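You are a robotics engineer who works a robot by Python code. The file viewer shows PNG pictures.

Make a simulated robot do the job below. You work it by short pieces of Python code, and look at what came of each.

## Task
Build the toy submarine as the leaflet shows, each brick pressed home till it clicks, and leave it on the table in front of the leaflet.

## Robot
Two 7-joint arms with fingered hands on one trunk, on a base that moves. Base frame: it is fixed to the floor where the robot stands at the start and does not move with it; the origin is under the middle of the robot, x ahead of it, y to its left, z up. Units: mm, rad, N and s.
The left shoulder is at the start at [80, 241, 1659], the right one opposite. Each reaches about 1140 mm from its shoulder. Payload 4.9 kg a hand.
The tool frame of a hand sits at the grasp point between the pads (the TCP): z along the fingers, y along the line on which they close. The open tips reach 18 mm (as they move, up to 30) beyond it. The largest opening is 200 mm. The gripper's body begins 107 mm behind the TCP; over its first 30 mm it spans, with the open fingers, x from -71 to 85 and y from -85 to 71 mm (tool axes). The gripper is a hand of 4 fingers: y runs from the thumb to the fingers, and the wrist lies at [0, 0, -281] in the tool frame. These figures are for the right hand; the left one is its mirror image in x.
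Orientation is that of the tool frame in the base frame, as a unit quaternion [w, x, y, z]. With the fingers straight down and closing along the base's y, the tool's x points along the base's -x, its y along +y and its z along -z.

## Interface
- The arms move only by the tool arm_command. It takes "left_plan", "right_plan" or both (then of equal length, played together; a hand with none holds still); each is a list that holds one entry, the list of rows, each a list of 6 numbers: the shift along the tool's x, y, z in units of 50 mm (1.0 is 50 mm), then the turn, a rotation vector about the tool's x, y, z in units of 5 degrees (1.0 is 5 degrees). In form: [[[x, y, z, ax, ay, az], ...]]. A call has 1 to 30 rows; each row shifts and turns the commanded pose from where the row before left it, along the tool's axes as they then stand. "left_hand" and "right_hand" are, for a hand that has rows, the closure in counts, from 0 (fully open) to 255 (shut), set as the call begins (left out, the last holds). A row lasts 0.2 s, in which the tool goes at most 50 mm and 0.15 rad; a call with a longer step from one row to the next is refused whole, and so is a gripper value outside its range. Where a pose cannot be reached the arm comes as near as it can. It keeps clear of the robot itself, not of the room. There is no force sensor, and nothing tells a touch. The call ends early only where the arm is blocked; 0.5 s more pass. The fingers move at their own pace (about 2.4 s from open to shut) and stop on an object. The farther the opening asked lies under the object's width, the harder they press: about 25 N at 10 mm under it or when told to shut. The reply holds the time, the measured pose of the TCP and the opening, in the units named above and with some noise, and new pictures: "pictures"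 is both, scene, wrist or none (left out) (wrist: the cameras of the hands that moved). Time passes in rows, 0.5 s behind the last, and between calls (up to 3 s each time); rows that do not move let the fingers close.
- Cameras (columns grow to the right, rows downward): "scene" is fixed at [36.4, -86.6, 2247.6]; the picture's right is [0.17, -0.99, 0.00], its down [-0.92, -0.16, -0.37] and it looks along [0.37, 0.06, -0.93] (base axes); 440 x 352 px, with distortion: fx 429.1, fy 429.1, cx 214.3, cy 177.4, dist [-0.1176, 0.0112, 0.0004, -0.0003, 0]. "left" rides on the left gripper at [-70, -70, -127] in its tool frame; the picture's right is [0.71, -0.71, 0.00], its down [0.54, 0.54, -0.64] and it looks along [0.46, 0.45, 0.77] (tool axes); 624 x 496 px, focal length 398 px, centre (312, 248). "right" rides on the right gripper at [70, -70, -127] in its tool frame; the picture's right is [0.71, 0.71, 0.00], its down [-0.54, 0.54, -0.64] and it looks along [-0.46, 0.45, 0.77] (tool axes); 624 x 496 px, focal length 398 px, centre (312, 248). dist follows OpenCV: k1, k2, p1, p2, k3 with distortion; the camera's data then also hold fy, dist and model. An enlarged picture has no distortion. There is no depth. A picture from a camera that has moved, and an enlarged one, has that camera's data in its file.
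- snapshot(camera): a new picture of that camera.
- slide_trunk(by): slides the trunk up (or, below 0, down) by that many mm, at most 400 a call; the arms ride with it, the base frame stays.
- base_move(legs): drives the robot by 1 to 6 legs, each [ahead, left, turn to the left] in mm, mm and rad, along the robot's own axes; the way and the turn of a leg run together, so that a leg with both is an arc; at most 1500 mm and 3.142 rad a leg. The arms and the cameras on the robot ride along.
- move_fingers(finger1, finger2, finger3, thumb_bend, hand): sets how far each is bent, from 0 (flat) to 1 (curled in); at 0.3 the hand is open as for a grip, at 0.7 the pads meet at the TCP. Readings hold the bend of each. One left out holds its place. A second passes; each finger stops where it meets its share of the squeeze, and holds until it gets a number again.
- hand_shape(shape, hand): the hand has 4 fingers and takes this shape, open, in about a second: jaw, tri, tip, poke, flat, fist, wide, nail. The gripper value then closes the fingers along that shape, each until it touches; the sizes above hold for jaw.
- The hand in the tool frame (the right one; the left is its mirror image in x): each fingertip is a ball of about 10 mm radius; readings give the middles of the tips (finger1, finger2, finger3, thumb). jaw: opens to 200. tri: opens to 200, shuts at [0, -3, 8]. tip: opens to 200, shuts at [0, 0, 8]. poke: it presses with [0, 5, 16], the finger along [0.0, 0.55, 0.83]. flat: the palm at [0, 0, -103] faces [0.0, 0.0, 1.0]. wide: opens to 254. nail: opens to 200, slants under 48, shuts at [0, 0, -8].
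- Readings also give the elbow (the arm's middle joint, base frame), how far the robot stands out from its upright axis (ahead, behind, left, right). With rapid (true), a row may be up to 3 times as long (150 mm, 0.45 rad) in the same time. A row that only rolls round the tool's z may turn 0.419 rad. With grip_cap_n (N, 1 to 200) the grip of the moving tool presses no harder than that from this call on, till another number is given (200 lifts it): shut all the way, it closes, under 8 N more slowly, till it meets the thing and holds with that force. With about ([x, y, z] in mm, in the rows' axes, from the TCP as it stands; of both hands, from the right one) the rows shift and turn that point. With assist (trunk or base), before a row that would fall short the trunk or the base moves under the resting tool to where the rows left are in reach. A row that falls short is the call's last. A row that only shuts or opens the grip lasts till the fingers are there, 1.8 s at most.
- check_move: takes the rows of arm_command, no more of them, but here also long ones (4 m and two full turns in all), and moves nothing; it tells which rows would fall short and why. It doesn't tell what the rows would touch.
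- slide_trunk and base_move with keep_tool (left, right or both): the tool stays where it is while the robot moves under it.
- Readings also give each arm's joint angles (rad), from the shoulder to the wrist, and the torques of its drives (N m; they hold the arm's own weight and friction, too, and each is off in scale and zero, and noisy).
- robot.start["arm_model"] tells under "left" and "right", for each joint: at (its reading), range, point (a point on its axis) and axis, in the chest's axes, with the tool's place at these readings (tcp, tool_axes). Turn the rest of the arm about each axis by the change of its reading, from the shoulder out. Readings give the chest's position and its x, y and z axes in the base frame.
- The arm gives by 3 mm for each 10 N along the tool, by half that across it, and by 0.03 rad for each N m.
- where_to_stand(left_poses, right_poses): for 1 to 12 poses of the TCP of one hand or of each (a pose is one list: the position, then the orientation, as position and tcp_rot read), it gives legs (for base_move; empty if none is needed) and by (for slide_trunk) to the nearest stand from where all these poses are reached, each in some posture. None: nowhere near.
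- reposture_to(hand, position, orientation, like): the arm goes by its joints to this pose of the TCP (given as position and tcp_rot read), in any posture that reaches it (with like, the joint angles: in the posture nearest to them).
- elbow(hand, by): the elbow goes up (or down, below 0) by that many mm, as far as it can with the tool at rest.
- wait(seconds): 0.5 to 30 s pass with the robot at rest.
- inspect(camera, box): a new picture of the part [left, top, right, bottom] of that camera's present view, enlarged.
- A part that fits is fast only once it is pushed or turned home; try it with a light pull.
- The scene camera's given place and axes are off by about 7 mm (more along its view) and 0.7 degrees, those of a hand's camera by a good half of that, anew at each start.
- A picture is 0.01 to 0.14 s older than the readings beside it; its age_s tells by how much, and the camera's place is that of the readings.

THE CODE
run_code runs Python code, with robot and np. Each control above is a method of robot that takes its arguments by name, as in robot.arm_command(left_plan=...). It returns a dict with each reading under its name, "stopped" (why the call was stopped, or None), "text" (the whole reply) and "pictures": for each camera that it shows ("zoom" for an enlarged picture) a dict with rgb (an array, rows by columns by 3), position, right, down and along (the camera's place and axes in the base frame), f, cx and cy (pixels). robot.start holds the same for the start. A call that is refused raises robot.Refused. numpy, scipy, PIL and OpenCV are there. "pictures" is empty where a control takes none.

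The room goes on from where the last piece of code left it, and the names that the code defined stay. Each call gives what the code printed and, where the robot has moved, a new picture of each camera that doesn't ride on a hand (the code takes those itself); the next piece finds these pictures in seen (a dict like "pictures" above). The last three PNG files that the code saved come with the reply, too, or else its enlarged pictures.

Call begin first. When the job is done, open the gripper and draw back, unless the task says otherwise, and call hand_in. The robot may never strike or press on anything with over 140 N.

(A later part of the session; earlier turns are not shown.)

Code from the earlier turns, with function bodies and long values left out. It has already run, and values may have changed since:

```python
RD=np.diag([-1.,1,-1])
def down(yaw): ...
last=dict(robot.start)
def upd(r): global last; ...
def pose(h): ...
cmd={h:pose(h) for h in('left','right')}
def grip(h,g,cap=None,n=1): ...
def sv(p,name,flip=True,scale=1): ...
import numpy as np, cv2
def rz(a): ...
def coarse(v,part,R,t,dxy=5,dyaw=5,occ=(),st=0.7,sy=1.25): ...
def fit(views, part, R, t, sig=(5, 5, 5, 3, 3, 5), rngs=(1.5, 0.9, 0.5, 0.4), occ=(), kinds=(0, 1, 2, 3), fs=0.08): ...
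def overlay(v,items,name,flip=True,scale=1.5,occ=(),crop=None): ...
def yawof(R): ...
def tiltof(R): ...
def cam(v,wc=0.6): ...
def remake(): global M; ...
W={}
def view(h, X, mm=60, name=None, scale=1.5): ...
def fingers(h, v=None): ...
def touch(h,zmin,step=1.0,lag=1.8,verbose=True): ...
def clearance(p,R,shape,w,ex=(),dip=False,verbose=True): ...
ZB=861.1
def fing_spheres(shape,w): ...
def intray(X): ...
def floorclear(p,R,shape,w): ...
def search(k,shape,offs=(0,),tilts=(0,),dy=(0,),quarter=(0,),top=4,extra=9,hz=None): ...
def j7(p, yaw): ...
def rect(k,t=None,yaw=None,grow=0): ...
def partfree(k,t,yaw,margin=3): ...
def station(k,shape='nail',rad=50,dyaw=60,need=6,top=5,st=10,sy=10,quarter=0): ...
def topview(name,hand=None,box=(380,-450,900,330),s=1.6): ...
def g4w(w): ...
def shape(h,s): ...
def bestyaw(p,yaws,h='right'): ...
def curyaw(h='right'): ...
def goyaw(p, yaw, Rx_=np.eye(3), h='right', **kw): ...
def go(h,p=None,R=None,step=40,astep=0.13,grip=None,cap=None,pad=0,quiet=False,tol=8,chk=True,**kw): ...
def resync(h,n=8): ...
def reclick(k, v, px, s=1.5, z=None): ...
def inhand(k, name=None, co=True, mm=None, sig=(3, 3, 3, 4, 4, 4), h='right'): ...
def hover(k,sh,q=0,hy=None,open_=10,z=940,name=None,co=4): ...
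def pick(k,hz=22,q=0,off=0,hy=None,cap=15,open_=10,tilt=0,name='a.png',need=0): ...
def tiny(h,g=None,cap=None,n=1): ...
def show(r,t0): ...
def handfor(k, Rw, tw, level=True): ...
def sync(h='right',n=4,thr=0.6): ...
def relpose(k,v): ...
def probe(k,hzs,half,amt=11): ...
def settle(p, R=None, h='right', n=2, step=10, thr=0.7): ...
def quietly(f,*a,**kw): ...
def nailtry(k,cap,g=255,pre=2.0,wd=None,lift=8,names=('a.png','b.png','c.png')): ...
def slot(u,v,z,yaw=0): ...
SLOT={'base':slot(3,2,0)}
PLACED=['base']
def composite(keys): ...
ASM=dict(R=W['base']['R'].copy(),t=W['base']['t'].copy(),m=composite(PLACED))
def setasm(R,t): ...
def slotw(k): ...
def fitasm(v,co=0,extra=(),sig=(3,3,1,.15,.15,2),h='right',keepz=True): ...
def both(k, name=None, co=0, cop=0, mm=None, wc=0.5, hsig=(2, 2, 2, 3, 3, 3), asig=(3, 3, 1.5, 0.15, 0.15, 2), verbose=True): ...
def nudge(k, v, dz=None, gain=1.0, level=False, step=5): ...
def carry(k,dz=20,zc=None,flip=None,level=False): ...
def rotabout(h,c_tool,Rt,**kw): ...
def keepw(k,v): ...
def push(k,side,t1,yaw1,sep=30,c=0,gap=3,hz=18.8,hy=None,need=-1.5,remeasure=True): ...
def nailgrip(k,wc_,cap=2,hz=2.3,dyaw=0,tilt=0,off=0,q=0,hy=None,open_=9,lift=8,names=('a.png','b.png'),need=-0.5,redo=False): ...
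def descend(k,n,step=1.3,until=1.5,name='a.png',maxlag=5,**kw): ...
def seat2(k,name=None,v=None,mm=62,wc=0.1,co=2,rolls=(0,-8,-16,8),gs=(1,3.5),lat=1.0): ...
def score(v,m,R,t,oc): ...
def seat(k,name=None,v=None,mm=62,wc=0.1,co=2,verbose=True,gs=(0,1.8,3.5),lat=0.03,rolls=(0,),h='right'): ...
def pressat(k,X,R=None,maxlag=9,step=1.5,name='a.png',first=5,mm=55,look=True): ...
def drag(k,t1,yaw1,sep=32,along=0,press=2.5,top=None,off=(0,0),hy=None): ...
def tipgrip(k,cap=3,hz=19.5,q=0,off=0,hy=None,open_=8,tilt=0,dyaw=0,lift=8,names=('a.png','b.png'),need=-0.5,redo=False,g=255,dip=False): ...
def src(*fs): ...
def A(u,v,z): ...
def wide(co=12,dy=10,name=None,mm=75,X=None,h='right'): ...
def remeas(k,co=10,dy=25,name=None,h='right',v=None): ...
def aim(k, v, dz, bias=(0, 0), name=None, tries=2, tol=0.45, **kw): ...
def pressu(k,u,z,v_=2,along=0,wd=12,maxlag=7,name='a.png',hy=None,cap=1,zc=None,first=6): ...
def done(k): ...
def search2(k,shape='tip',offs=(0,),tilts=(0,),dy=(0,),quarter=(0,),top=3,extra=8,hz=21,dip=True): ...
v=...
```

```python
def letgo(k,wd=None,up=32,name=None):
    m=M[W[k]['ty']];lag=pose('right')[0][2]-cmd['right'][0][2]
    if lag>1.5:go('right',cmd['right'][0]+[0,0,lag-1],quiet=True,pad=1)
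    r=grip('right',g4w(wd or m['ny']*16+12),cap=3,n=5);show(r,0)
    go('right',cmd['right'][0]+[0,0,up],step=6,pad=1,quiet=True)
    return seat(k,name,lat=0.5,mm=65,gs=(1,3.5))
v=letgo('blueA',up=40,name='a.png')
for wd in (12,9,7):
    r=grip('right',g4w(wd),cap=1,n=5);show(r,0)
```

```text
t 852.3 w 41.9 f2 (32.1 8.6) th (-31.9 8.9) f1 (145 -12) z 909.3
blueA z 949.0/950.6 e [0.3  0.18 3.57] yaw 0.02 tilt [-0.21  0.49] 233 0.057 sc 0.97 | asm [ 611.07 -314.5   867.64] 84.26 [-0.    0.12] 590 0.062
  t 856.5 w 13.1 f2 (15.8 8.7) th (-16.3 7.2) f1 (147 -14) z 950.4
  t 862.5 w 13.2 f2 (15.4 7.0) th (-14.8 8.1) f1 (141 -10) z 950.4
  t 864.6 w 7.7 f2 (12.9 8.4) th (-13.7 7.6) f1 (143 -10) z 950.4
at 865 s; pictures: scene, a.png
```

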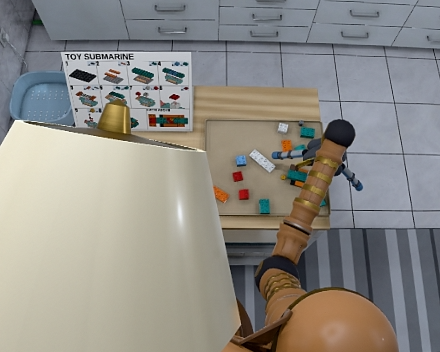

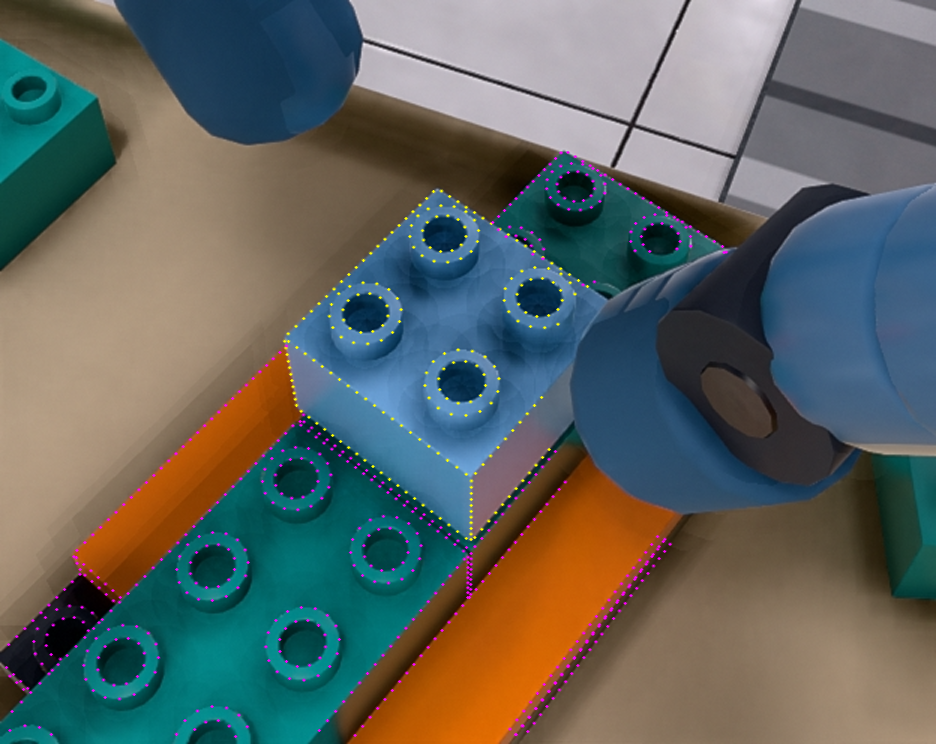

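```python
pressu('blueA',2,44.8+3.2,along=45,wd=7,first=7,maxlag=10)
done('blueA');wide(co=8,dy=6);v=seat('blueA','b.png',mm=65)
```

```text
w 7.7
press 5.5/7.0 4.0/5.0 2.5/3.3 1.0/3.3 -0.5/3.1 -2.0/1.8 -3.5/1.7 -5.0/1.3 -6.5/1.3 -8.0/1.3 -9.5/1.7 torques 12.32 2.29
  t 878.2 w 8.1 f2 (14.6 8.9) th (-13.6 8.2) f1 (146 -14) z 937.5
asm [ 611.58 -314.85  866.38] 84.45 [-0.04  0.07] 1013 0.078 sc 0.99
blueA z 952.3/952.8 e [0.01 0.   0.13] yaw 0.04 tilt [0.06 0.53] 238 0.063 sc 1.00 | asm [ 611.87 -314.89  867.05] 84.46 [0.02 0.01] 489 0.08
at 881 s; pictures: scene, a.png, b.png
```

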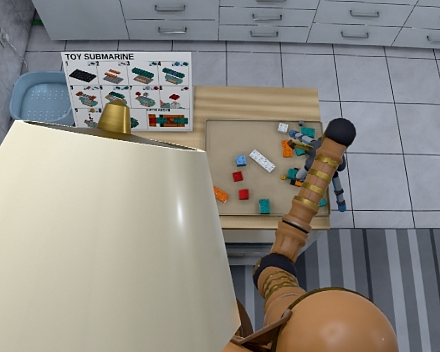

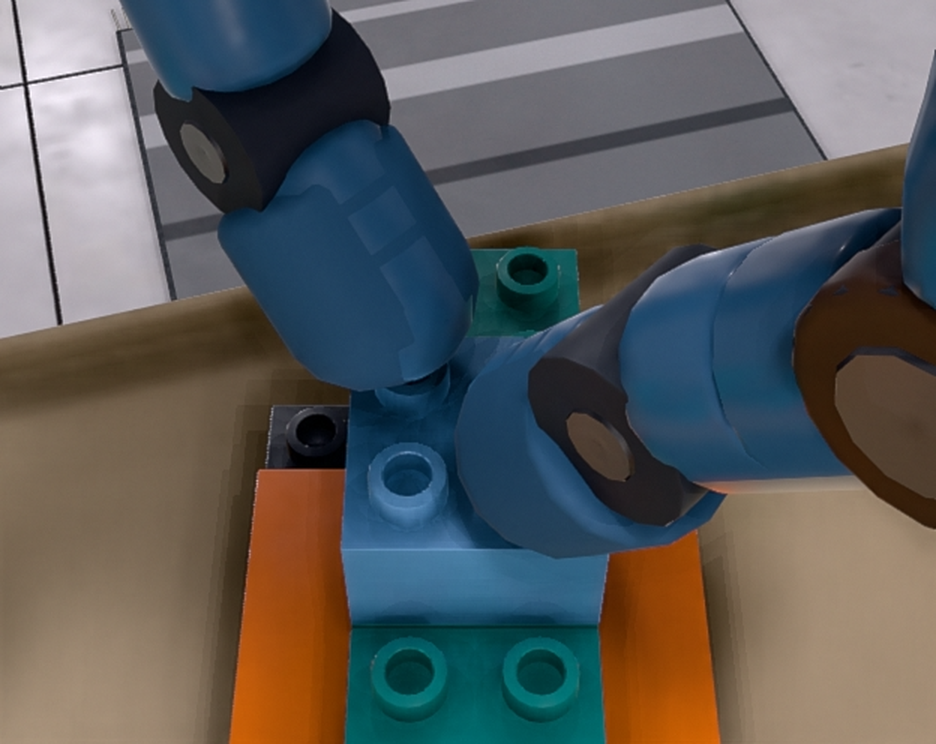

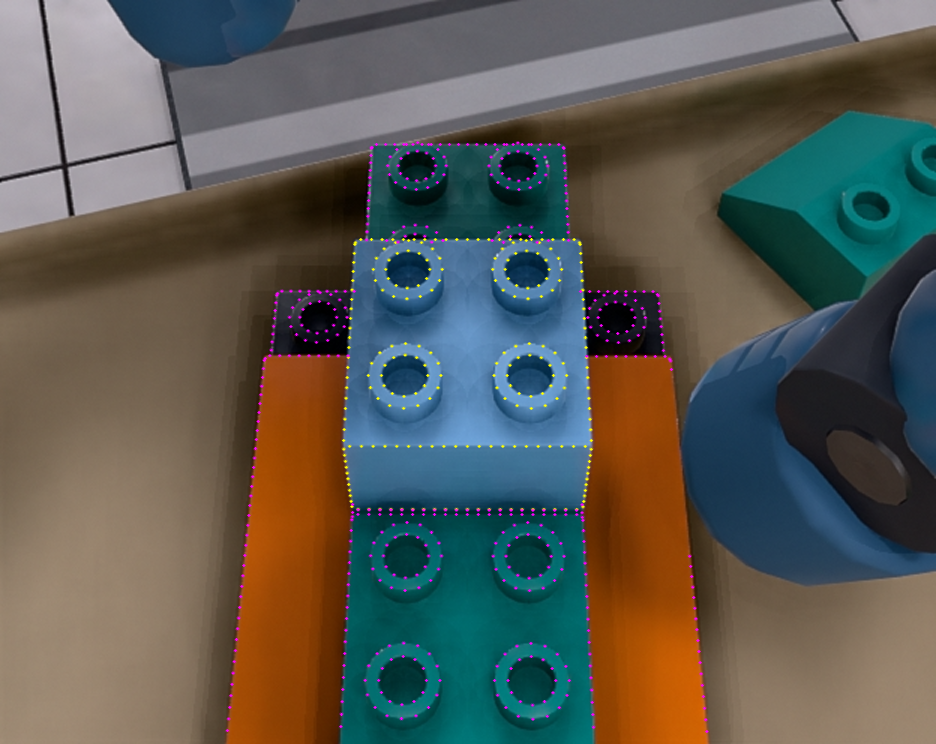

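```python
r=search2('blueB',quarter=(0,90),dy=(0,-5,5,-10,10),tilts=(0,-3,3),offs=(0,-3,3),extra=7,hz=22,top=6)
```

```text
blueB c 3.6 q 0 off 3 tilt 0 dyaw 10  clear: [('redpl', 3.6, (0, -32)), ('rim0', 4.1, (128, 0)), ('oplB', 13.8, (-136, 0)), ('wpl', 25.4, (0, 32))]
blueB c 3.3 q 0 off 3 tilt 3 dyaw 10  clear: [('redpl', 3.3, (0, -32)), ('oplB', 9.6, (-136, 0)), ('rim0', 10.8, (128, 0)), ('wpl', 25.6, (0, 32))]
blueB c 1.3 q 0 off 3 tilt 0 dyaw 5  clear: [('redpl', 1.3, (0, -32)), ('rim0', 4.0, (128, 0)), ('oplB', 12.1, (-136, 0)), ('wpl', 23.0, (0, 32))]
blueB c 1.3 q 0 off 0 tilt 0 dyaw 10  clear: [('redpl', 1.3, (0, -32)), ('rim0', 4.0, (128, 0)), ('oplB', 16.1, (-136, 0)), ('wpl', 28.2, (0, 32))]
blueB c 1.3 q 90 off -3 tilt 0 dyaw 10  clear: [('wpl', 1.3, (0, -32)), ('slR', 5.6, (128, 0)), ('t23b', 10.0, (136, 0)), ('redpl', 19.7, (0, 32))]
blueB c -0.7 q 0 off 3 tilt 0 dyaw 0  clear: [('redpl', -0.7, (0, -32)), ('rim0', 4.2, (128, 0)), ('oplB', 11.1, (-136, 0)), ('wpl', 20.5, (0, 32))]
at 881 s; pictures: none, as the robot has not moved
```

```python
tipgrip('blueB',cap=3,hz=22,dyaw=10,off=2,open_=7,dip=True,need=1)
```

```text
blueB [632.02 -84.22 866.27] yaw -72.59 tilt [ 0.01 -0.03] 211 0.039 [0.11 0.06 0.22]
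  clear: [('redpl', 2.2, (0, -32)), ('rim0', 4.0, (128, 0)), ('oplB', 14.1, (-136, 0)), ('wpl', 25.7, (0, 32))]
before [ 2.38  0.19 21.46]
  t 0.0 w 40.0 f2 (29.0 8.4) th (-29.2 7.8) f1 (146 -13) z 889.1
  t 1.5 w 27.3 f2 (24.4 8.2) th (-24.2 7.7) f1 (134 -3) z 889.5
  t 2.2 w 27.3 f2 (24.4 8.2) th (-24.2 7.7) f1 (132 -2) z 889.5
  t 2.9 w 27.3 f2 (24.4 8.2) th (-24.2 7.7) f1 (132 -2) z 889.5
closed [ 2.35  0.31 21.96] [-0.04  0.03]
  t 3.8 w 27.2 f2 (24.4 8.2) th (-24.2 7.7) f1 (132 -2) z 897.0
in hand blueB [ 2.37  0.24 21.91] rel yaw -8.37 tilt(world) [-0.08  0.06] z 874.7 {'n': 221, 'med': 0.044, 'sd': array([0.24, 0.07, 0.27, 0.2 , 0.26, 0.15])}
  t 5.3 w 27.5 f2 (23.9 7.8) th (-24.2 7.7) f1 (132 -2) z 896.9
in hand blueB [ 1.85  0.27 21.87] rel yaw -9.81 tilt(world) [-0.18 -0.27] z 874.7 {'n': 220, 'med': 0.046, 'sd': array([0.24, 0.07, 0.28, 0.2 , 0.27, 0.15])}
at 894 s; pictures: scene, a.png, b.png
```

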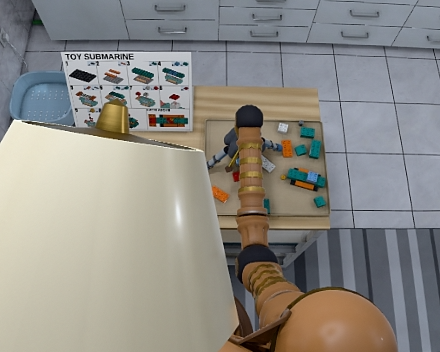

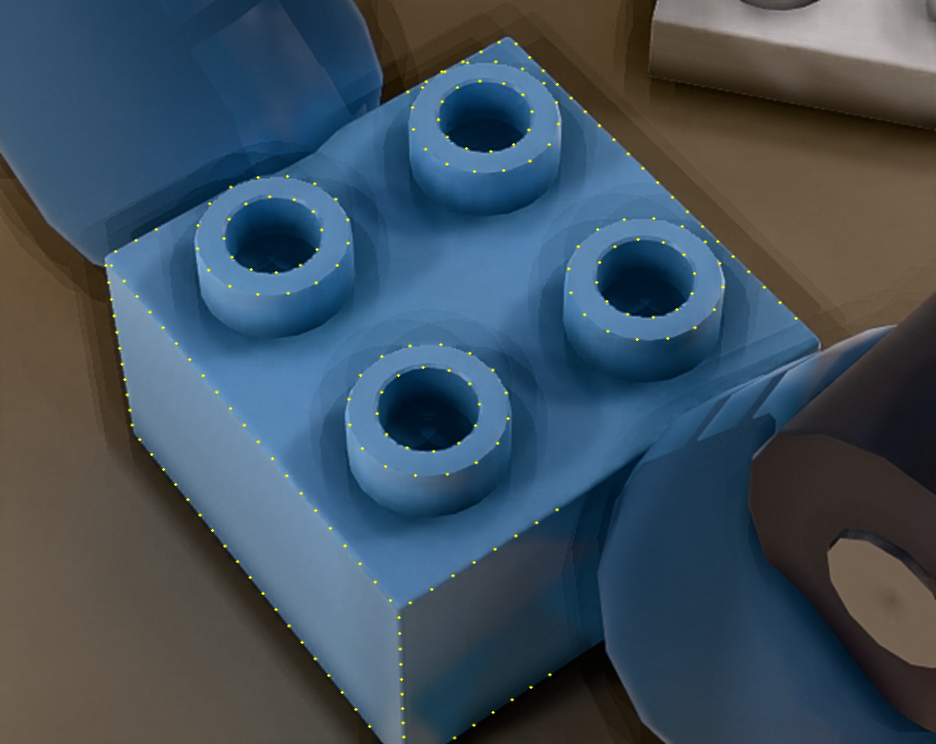

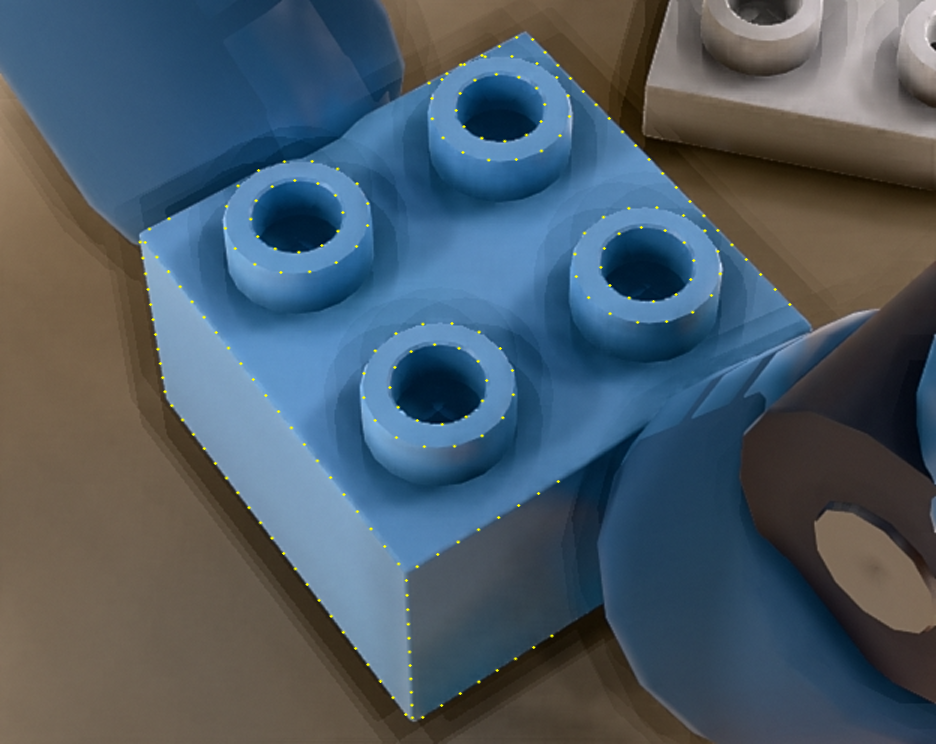

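```python
SLOT['blueB']=slot(4,2,25.6)
carry('blueB',dz=32,zc=955);print(last['right_width'])
v=both('blueB',co=3,cop=2,mm=70)
v=aim('blueB',v,26,(2,0),tol=0.8);v=aim('blueB',v,13,(1.5,0),tol=0.8);v=aim('blueB',v,7,(0.6,0),'a.png',tries=3)
```

```text
clear: [('wpl', 32.5, (128, 0)), ('slA', 38.4, (0, 42)), ('t24b', 40.2, (0, 42)), ('rim2', 44.4, (-128, 0))]
26.8
z 945.8/945.7 e [ 0.79 -1.41 31.83] yaw 1.26 tilt [ 0.36 -0.39] | hand [ 2.15  0.11 22.35] 218 0.055 | asm [ 610.72 -315.32  865.86] 84.46 [-0.01  0.04] 661 0.074
z 939.9/940.4 e [ 2.12  0.37 26.43] yaw 0.22 tilt [ 0.35 -0.29] | hand [ 2.2   0.03 22.22] 220 0.05 | asm [ 610.58 -315.45  866.26] 84.44 [0.03 0.07] 605 0.076
z 926.5/926.1 e [ 1.48  0.13 12.58] yaw -0.15 tilt [ 0.29 -0.2 ] | hand [ 2.3  -0.06 22.01] 217 0.057 | asm [ 610.71 -315.11  865.76] 84.51 [0.09 0.05] 685 0.073
z 920.9/920.4 e [0.93 0.12 7.22] yaw -0.11 tilt [ 0.19 -0.26] | hand [ 2.32 -0.08 21.94] 217 0.06 | asm [ 611.57 -315.28  866.1 ] 84.51 [0.05 0.05] 691 0.072
at 900 s; pictures: scene, a.png
```

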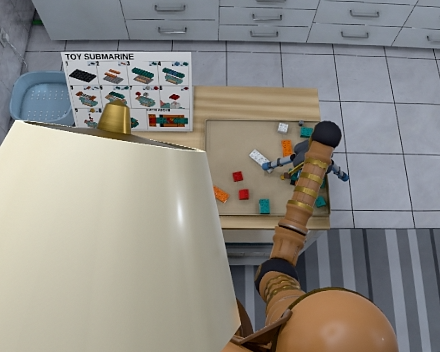

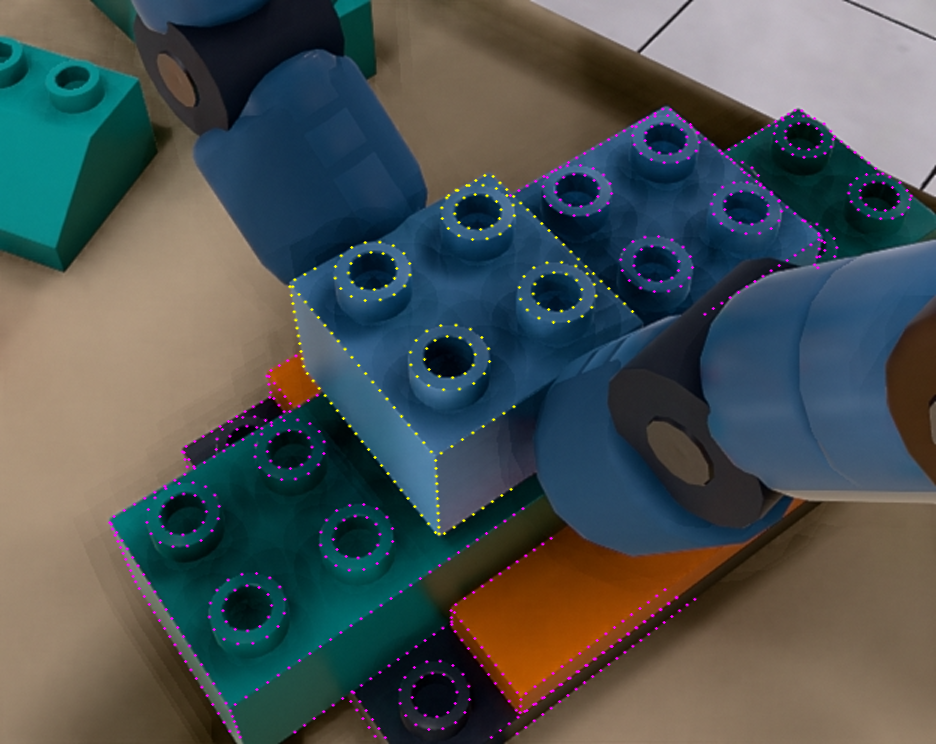

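```python
v=aim('blueB',v,5.5,(0.2,0),tries=1)
v=descend('blueB',4,step=1.5,until=3.7,maxlag=2.8)
if abs(v['e'][:2]).max()<0.7 and v['e'][2]<4.3: v=letgo('blueB',up=40,name='b.png')
```

```text
z 919.2/920.0 e [-0.17  0.61  5.31] yaw 0.06 tilt [ 0.07 -0.21] | hand [ 2.33 -0.05 21.95] 217 0.057 | asm [ 611.04 -315.47  867.02] 84.53 [0.07 0.03] 699 0.075
z 917.7/919.0 e [0.13 0.16 4.14] yaw 0.28 tilt [ 0.24 -0.76] | hand [ 2.48 -0.06 21.98] 219 0.053 | asm [ 611.74 -315.36  866.76] 84.45 [0.04 0.06] 689 0.07
z 916.2/917.1 e [0.14 0.19 3.78] yaw 0.21 tilt [-0.09 -0.26] | hand [ 2.34  0.05 21.52] 216 0.054 | asm [ 611.4  -315.99  865.93] 84.38 [0.05 0.02] 695 0.077
z 914.7/916.6 e [0.15 0.18 3.66] yaw 0.27 tilt [ 0.11 -0.75] | hand [ 2.47 -0.17 21.09] 218 0.056 | asm [ 611.41 -315.97  865.83] 84.40 [0.05 0.01] 689 0.076
  t 905.7 w 42.5 f2 (31.7 8.5) th (-31.6 7.4) f1 (145 -12) z 914.4
blueB z 955.6/955.4 e [0.1  0.17 3.63] yaw 0.18 tilt [ 0.2  -0.78] 229 0.057 sc 0.95 | asm [ 611.11 -315.55  866.53] 84.45 [0.05 0.1 ] 714 0.078
at 908 s; pictures: scene, a.png, b.png
```

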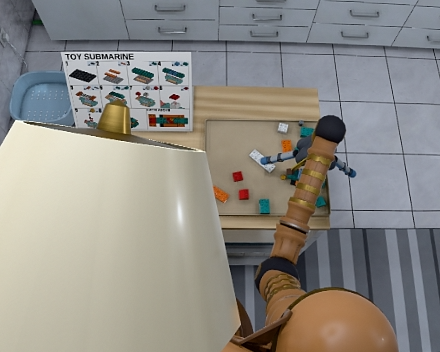

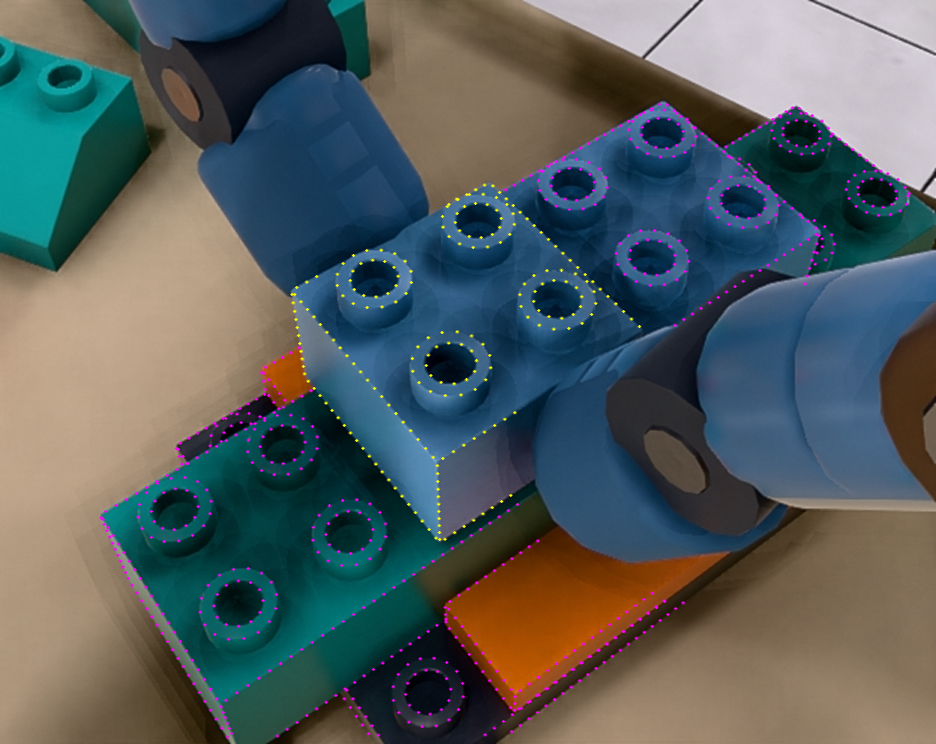

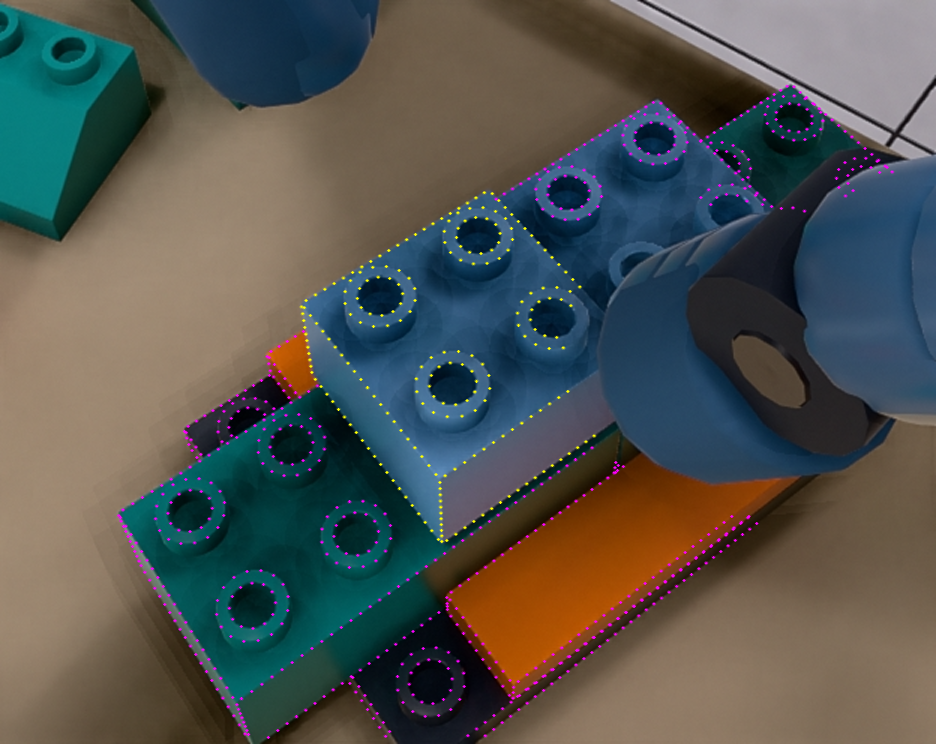

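```python
pressu('blueB',4,44.8+3.2,along=45,wd=7,first=7,maxlag=10)
done('blueB');wide(co=8,dy=6);v=seat('blueB','b.png',mm=65);v=seat('blueA',mm=65)
```

```text
w 9.4
press 5.5/6.2 4.0/4.2 2.5/4.0 1.0/3.8 -0.5/3.1 -2.0/2.1 -3.5/1.6 -5.0/-0.1 -6.5/0.2 -8.0/0.1 -9.5/-0.1 -11.0/-2.1 -12.5/-2.3 torques 14.54 4.44
  t 921.3 w 8.8 f2 (11.7 7.0) th (-14.7 8.2) f1 (140 -8) z 939.0
asm [ 612.23 -316.42  866.71] 84.36 [0.   0.03] 1012 0.097 sc 0.98
blueB z 952.3/952.7 e [0.01 0.   0.23] yaw 0.04 tilt [0.18 0.41] 239 0.074 sc 0.99 | asm [ 612.45 -316.71  866.99] 84.36 [-0.    0.01] 743 0.086
blueA z 952.3/952.7 e [0.   0.   0.05] yaw 0.10 tilt [-0.04  0.31] 198 0.102 sc 0.96 | asm [ 612.51 -316.17  867.68] 84.38 [0.1  0.05] 499 0.097
at 924 s; pictures: scene, a.png, b.png
```

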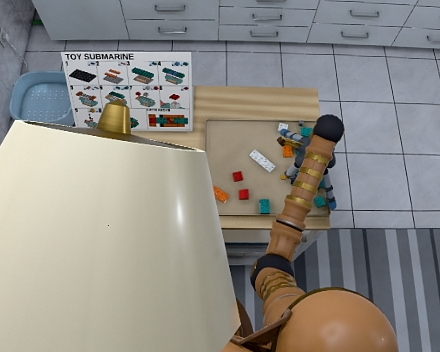

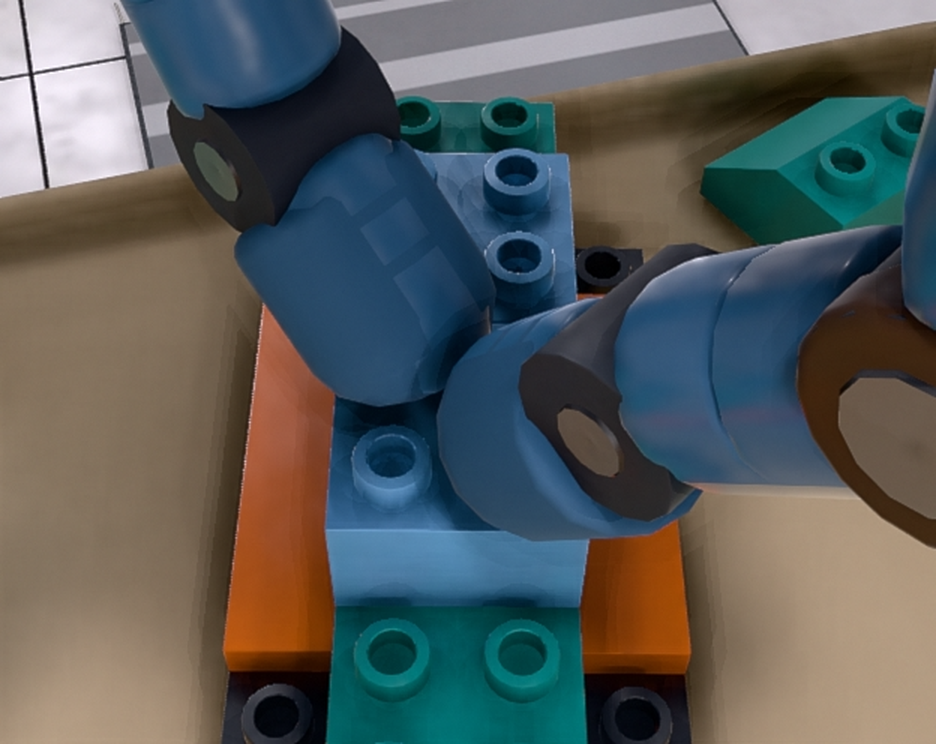

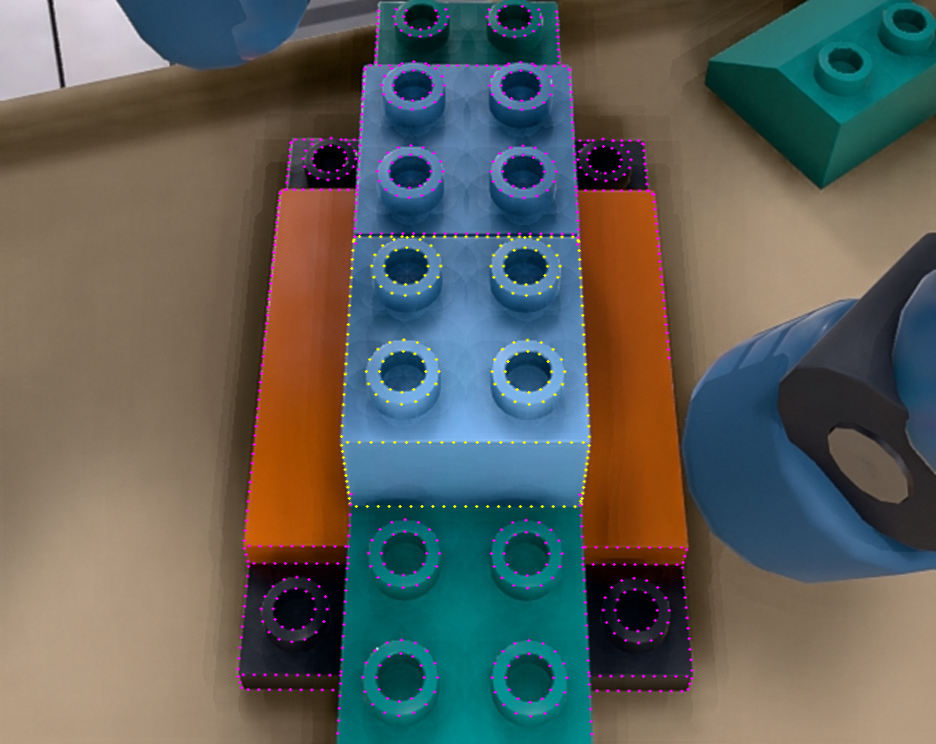

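```python
pressu('blueB',3,44.8+1,along=0,wd=12,first=5,maxlag=12)
wide(co=4,dy=3);v=seat('blueB','b.png',mm=65);v=seat('blueA',mm=65)
```

```text
w 13.1
press 3.5/3.5 2.0/1.7 0.5/1.3 -1.0/-0.2 -2.5/-0.6 -4.0/-1.0 -5.5/-1.4 -7.0/-1.1 -8.5/-1.2 -10.0/-1.3 -11.5/-1.3 -13.0/-1.4 -14.5/-1.4 torques 10.82 0.96
  t 938.5 w 13.9 f2 (25.8 11.9) th (-22.1 11.2) f1 (143 -11) z 936.6
asm [ 613.19 -321.48  866.62] 83.94 [-0.12 -0.14] 982 0.113 sc 0.78
blueB z 950.1/949.0 e [ 0.   -0.    0.11] yaw -0.03 tilt [0.34 0.14] 255 0.053 sc 0.97 | asm [ 612.91 -323.06  866.26] 83.91 [0.04 0.02] 951 0.065
blueA z 950.1/949.0 e [-0.01 -0.01  0.1 ] yaw -0.04 tilt [0.15 0.18] 236 0.059 sc 0.97 | asm [ 612.94 -323.01  866.37] 83.87 [0.05 0.09] 731 0.07
at 941 s; pictures: scene, a.png, b.png
```

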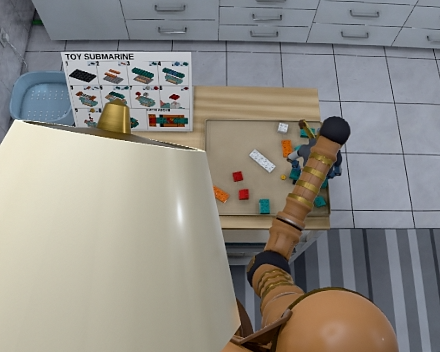

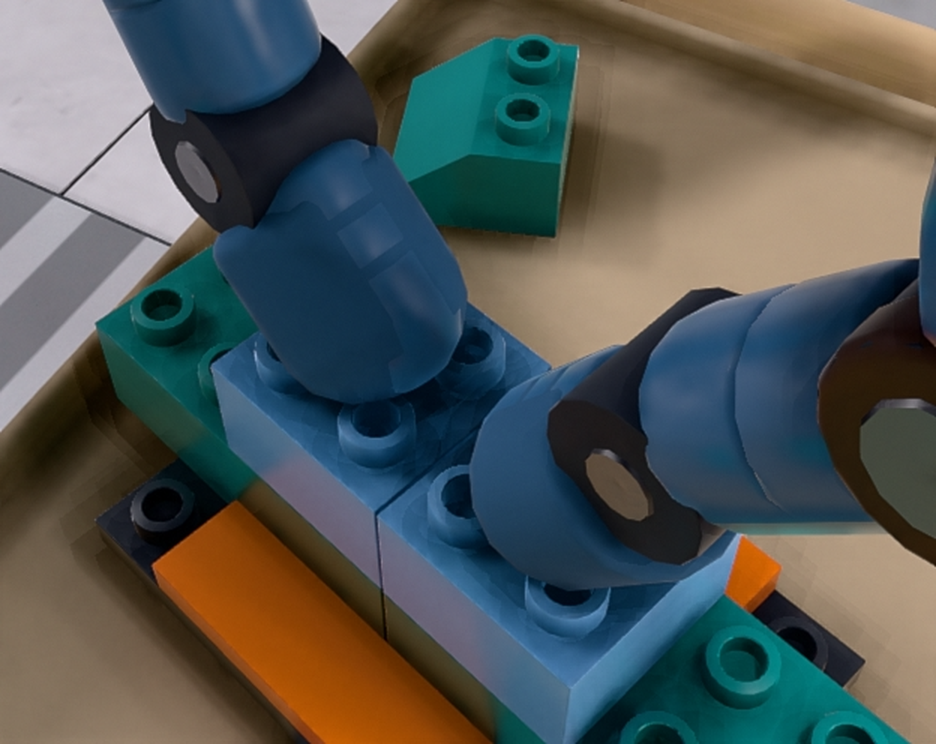

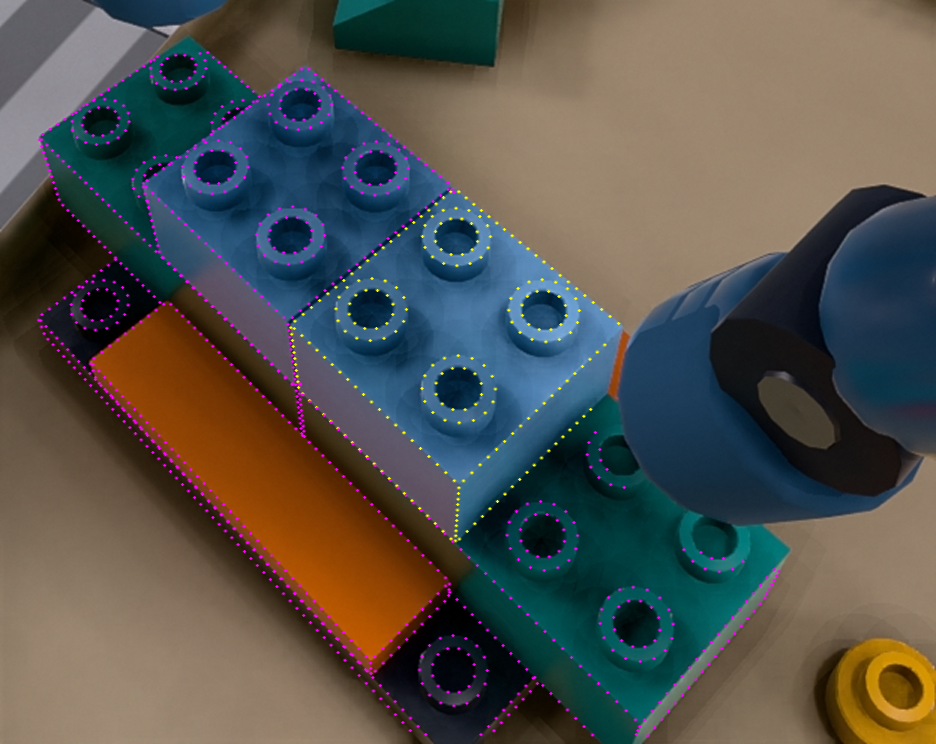

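```python
hy=yawof(ASM['R'])-180;X=A(3,2,39)
go('right',cmd['right'][0]*[1,1,0]+[0,0,955],quiet=True)
goyaw([X[0],X[1],955],hy,grip=g4w(42),cap=3,quiet=True,pad=2);settle([X[0],X[1],935])
v=wide(co=3,dy=2);X=A(3,2,39);hy=yawof(ASM['R'])-180
clearance(X,down(hy),'tip',42,ex=PLACED,dip=True)
settle(X,down(hy),step=8)
v=cam(view('right',A(3,2,25),70),0.1);R,t,info=fitasm(v,1.5);print('rel',v['R0'].T@(t-v['P0']),yawof(R)-yawof(v['R0']@RD))
t0=last['time_s'];r=tiny('right',255,5,n=3);show(r,t0)
for i in range(2):r=upd(robot.wait(seconds=0.7));show(r,t0)
def asminhand(name=None,co=2):
    global AH
    p,R=cmd['right'];v=cam(view('right',p+R@[0,0,15],75),0.2);oc=fingers('right',v);Rw,tw=v['R0']@AH[0],v['P0']+v['R0']@AH[1]
    if co:Rw,tw=coarse(v,ASM['m'],Rw,tw,co,2.5,oc)
    Rw,tw,info=fit([v],ASM['m'],Rw,tw,sig=(3,3,3,4,4,4),occ=oc,rngs=(2,1.5,1,.6,.4));AH=(v['R0'].T@Rw,v['R0'].T@(tw-v['P0']))
    print('asm in hand',AH[1],'world',tw,'yaw %.2f'%yawof(Rw),tiltof(Rw),info['n'],info['med'],'sc %.2f'%score(v,ASM['m'],Rw,tw,oc))
    if name:overlay(v,[(ASM['m'],Rw,tw)],name,occ=oc)
AH=(v['R0'].T@R,v['R0'].T@(t-v['P0']));asminhand('a.png')
go('right',cmd['right'][0]+[0,0,10],step=2.5,pad=2,quiet=True);show(last,t0);asminhand('b.png')
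```

```text
asm [ 612.65 -323.42  866.4 ] 83.95 [0.1  0.12] 1094 0.068 sc 0.98
  clear: [('wpl', 21.6, (128, 0)), ('t24b', 31.8, (0, 50)), ('slB', 33.1, (0, -42)), ('yel', 38.6, (128, 0))]
rel [-0.95  0.2  39.4 ] 180.1315806586168
  t 1.7 w 28.1 f2 (23.9 8.4) th (-22.6 7.4) f1 (127 1) z 904.9
  t 2.4 w 28.1 f2 (23.9 8.4) th (-22.6 7.4) f1 (121 3) z 904.9
  t 3.1 w 28.1 f2 (23.9 8.4) th (-22.6 7.4) f1 (121 3) z 904.9
asm in hand [-0.86 -0.08 38.47] world [ 611.74 -323.61  867.04] yaw 84.08 [ 0.26 -0.05] 1039 0.071 sc 0.98
  t 4.5 w 27.8 f2 (23.9 8.4) th (-22.6 7.4) f1 (121 3) z 915.6
asm in hand [-0.83 -0.07 38.49] world [ 612.77 -323.72  876.96] yaw 84.08 [ 0.28 -0.04] 1036 0.069 sc 0.98
at 953 s; pictures: scene, a.png, b.png
```

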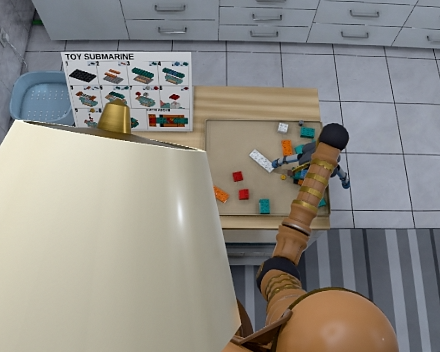

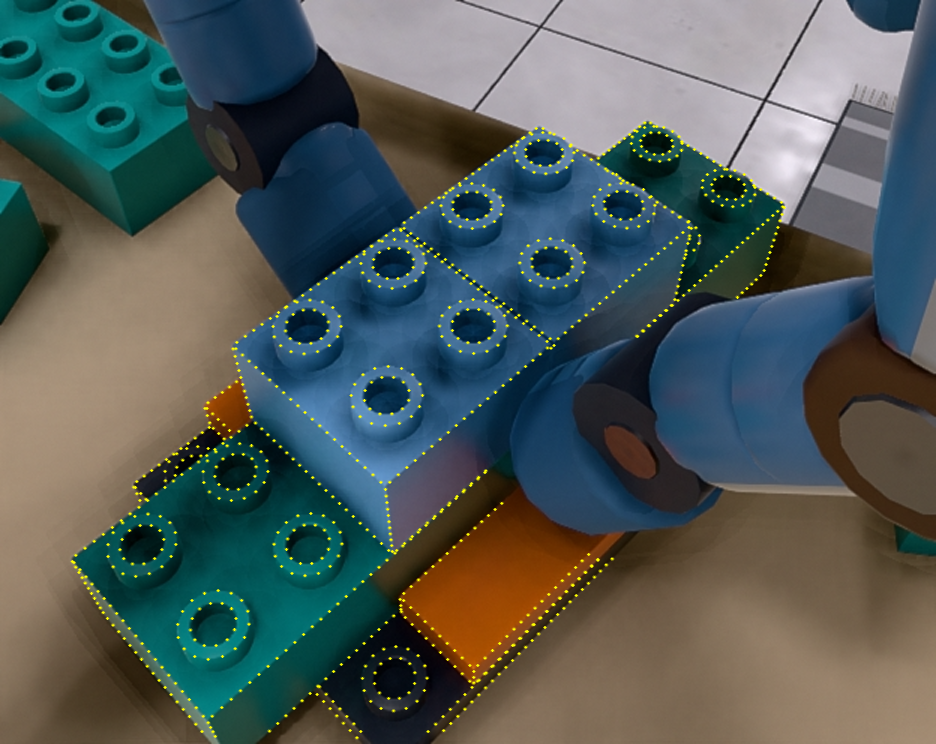

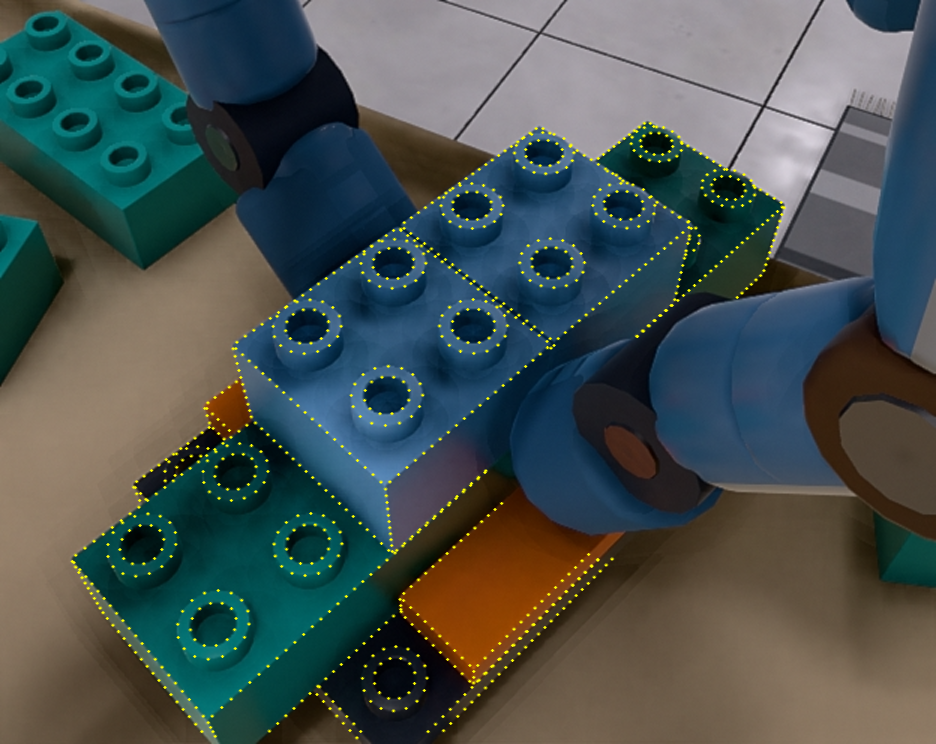

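```python
go('right',cmd['right'][0]*[1,1,0]+[0,0,948],step=8,quiet=True)
goyaw([560,-30,948],-88,step=18,quiet=True);asminhand()
goyaw([522,255,948],-80,step=18,quiet=True,pad=1);asminhand()
settle([522,255,ZB+38.5+8],step=8);asminhand('a.png')
sv(view('left',[522,255,890],110),'b.png',True,1.5)
```

```text
asm in hand [-0.85 -0.   38.54] world [560.32 -30.25 910.28] yaw 91.99 [0.19 0.21] 1040 0.075 sc 0.98
asm in hand [-0.8   0.02 38.56] world [525.18 253.29 910.65] yaw 99.93 [ 0.15 -0.07] 1038 0.075 sc 0.97
asm in hand [-0.82 -0.   38.53] world [522.36 254.55 868.95] yaw 100.44 [0.11 0.37] 1031 0.073 sc 0.97
at 965 s; pictures: scene, a.png, b.png
```

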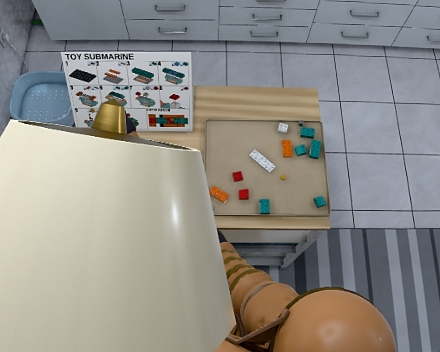

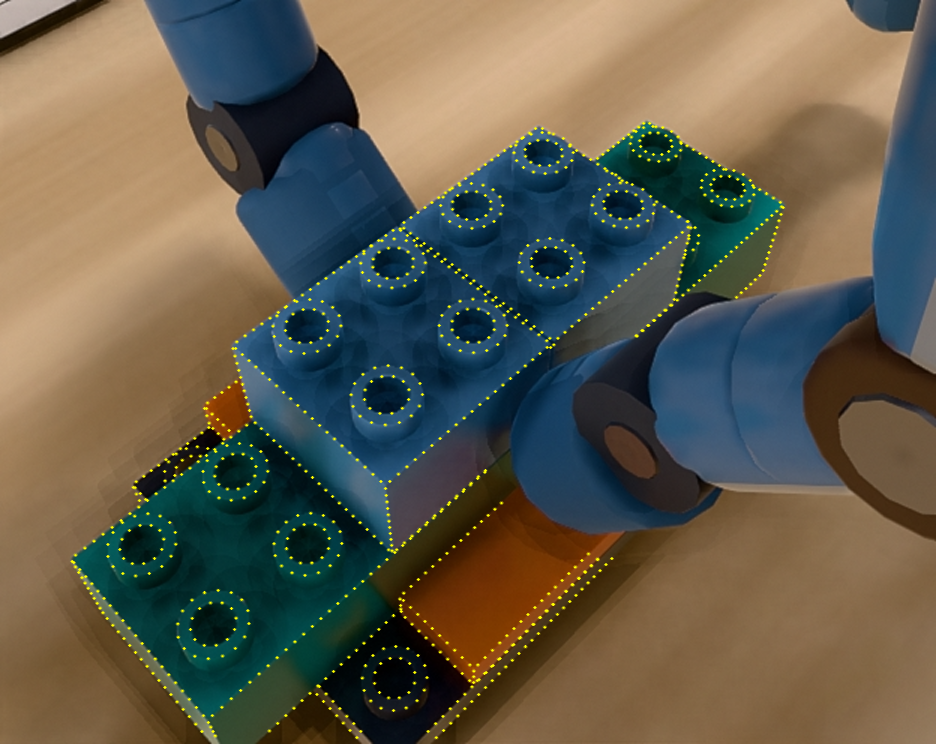

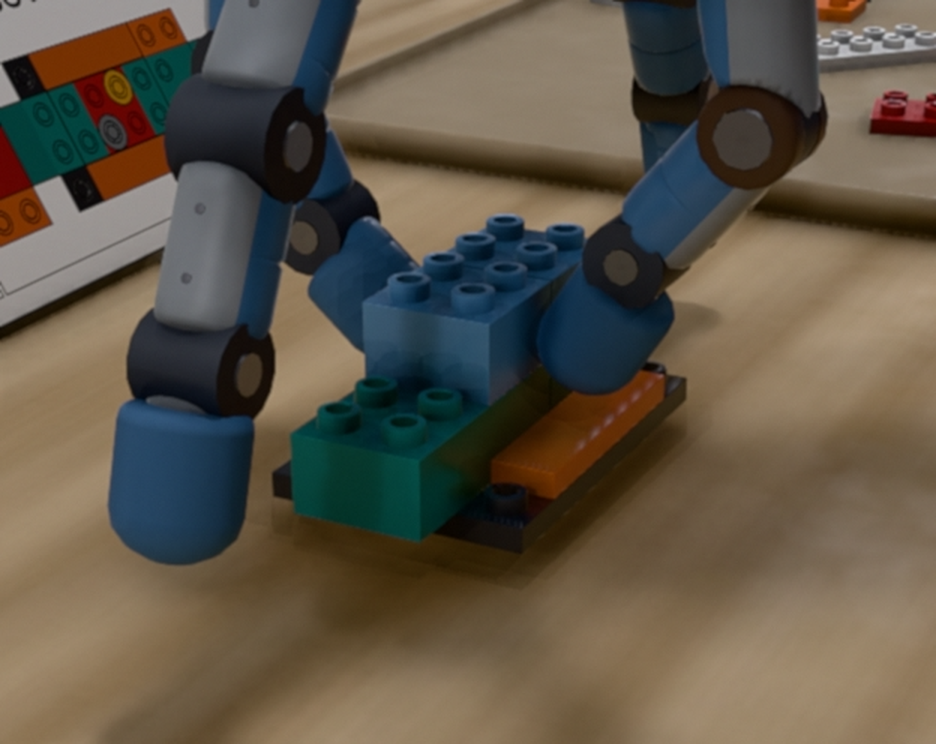

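```python
go('right',[522,255,ZB+38.5+2],step=2,quiet=True)
zm=touch('right',ZB+38.5-3,step=1.2,lag=1.8)
r=grip('right',g4w(46),cap=3,n=5);show(r,0)
go('right',[522,255,950],step=8,quiet=True,pad=1);grip('right',g4w(70),cap=3,n=3)
setasm(rz(100.2),np.array([522.4,254.6,ZB]));v=wide(co=5,dy=4,name='a.png')
sv(view('left',[522,255,880],75),'b.png',True,1.5)
for k in ['t23a','t23b']:search2(k,quarter=(0,90),dy=(0,-5,5,-10,10),tilts=(0,-3,3),offs=(0,-4,4),extra=7,hz=22,top=4)
```

```text
touch 900.4/899.7 899.2/899.5 898.0/899.3 896.8/898.1 896.6/898.1
  t 970.1 w 45.4 f2 (33.1 7.9) th (-32.5 8.0) f1 (147 -15) z 897.4
asm [521.48 254.03 862.  ] 100.54 [0.06 0.14] 1257 0.073 sc 0.95
t23a c 3.0 q 90 off 0 tilt 0 dyaw 0  clear: [('rim2', 3.0, (0, -40)), ('w22', 9.6, (0, 56)), ('grayA', 16.7, (0, 40)), ('t24b', 18.4, (0, -40))]
t23a c 2.7 q 0 off 0 tilt 0 dyaw 0  clear: [('slA', 2.7, (0, -40)), ('rim1', 3.2, (0, 40)), ('t24b', 3.7, (0, -40)), ('grayA', 3.9, (0, 40))]
t23a c 3.2 q 90 off -4 tilt 0 dyaw 0  clear: [('rim2', 3.2, (0, -48)), ('w22', 10.1, (0, 56)), ('t24b', 14.4, (0, -40)), ('grayA', 20.5, (0, 40))]
t23a c 3.3 q 90 off 0 tilt 0 dyaw -5  clear: [('rim2', 3.3, (0, -48)), ('w22', 9.2, (0, 56)), ('grayA', 13.3, (0, 40)), ('t24b', 14.4, (0, -48))]
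t23b c 7.8 q 0 off 0 tilt 0 dyaw 0  clear: [('wpl', 7.8, (136, 0)), ('rim3', 12.1, (0, 32)), ('slR', 17.0, (0, -40)), ('yel', 54.9, (128, 0))]
t23b c 8.5 q 0 off 4 tilt 0 dyaw 0  clear: [('rim3', 8.5, (0, 32)), ('wpl', 9.2, (136, 0)), ('slR', 20.8, (0, -40)), ('yel', 54.2, (128, 0))]
t23b c 9.8 q 0 off 0 tilt 0 dyaw 5  clear: [('rim3', 9.8, (0, -32)), ('wpl', 12.5, (136, 0)), ('slR', 20.4, (0, -40)), ('redpl', 53.1, (128, 0))]
t23b c 6.7 q 0 off -4 tilt 0 dyaw 0  clear: [('wpl', 6.7, (136, 0)), ('slR', 13.4, (0, -40)), ('rim3', 15.9, (0, 32)), ('yel', 55.7, (128, 0))]
at 973 s; pictures: scene, a.png, b.png
```

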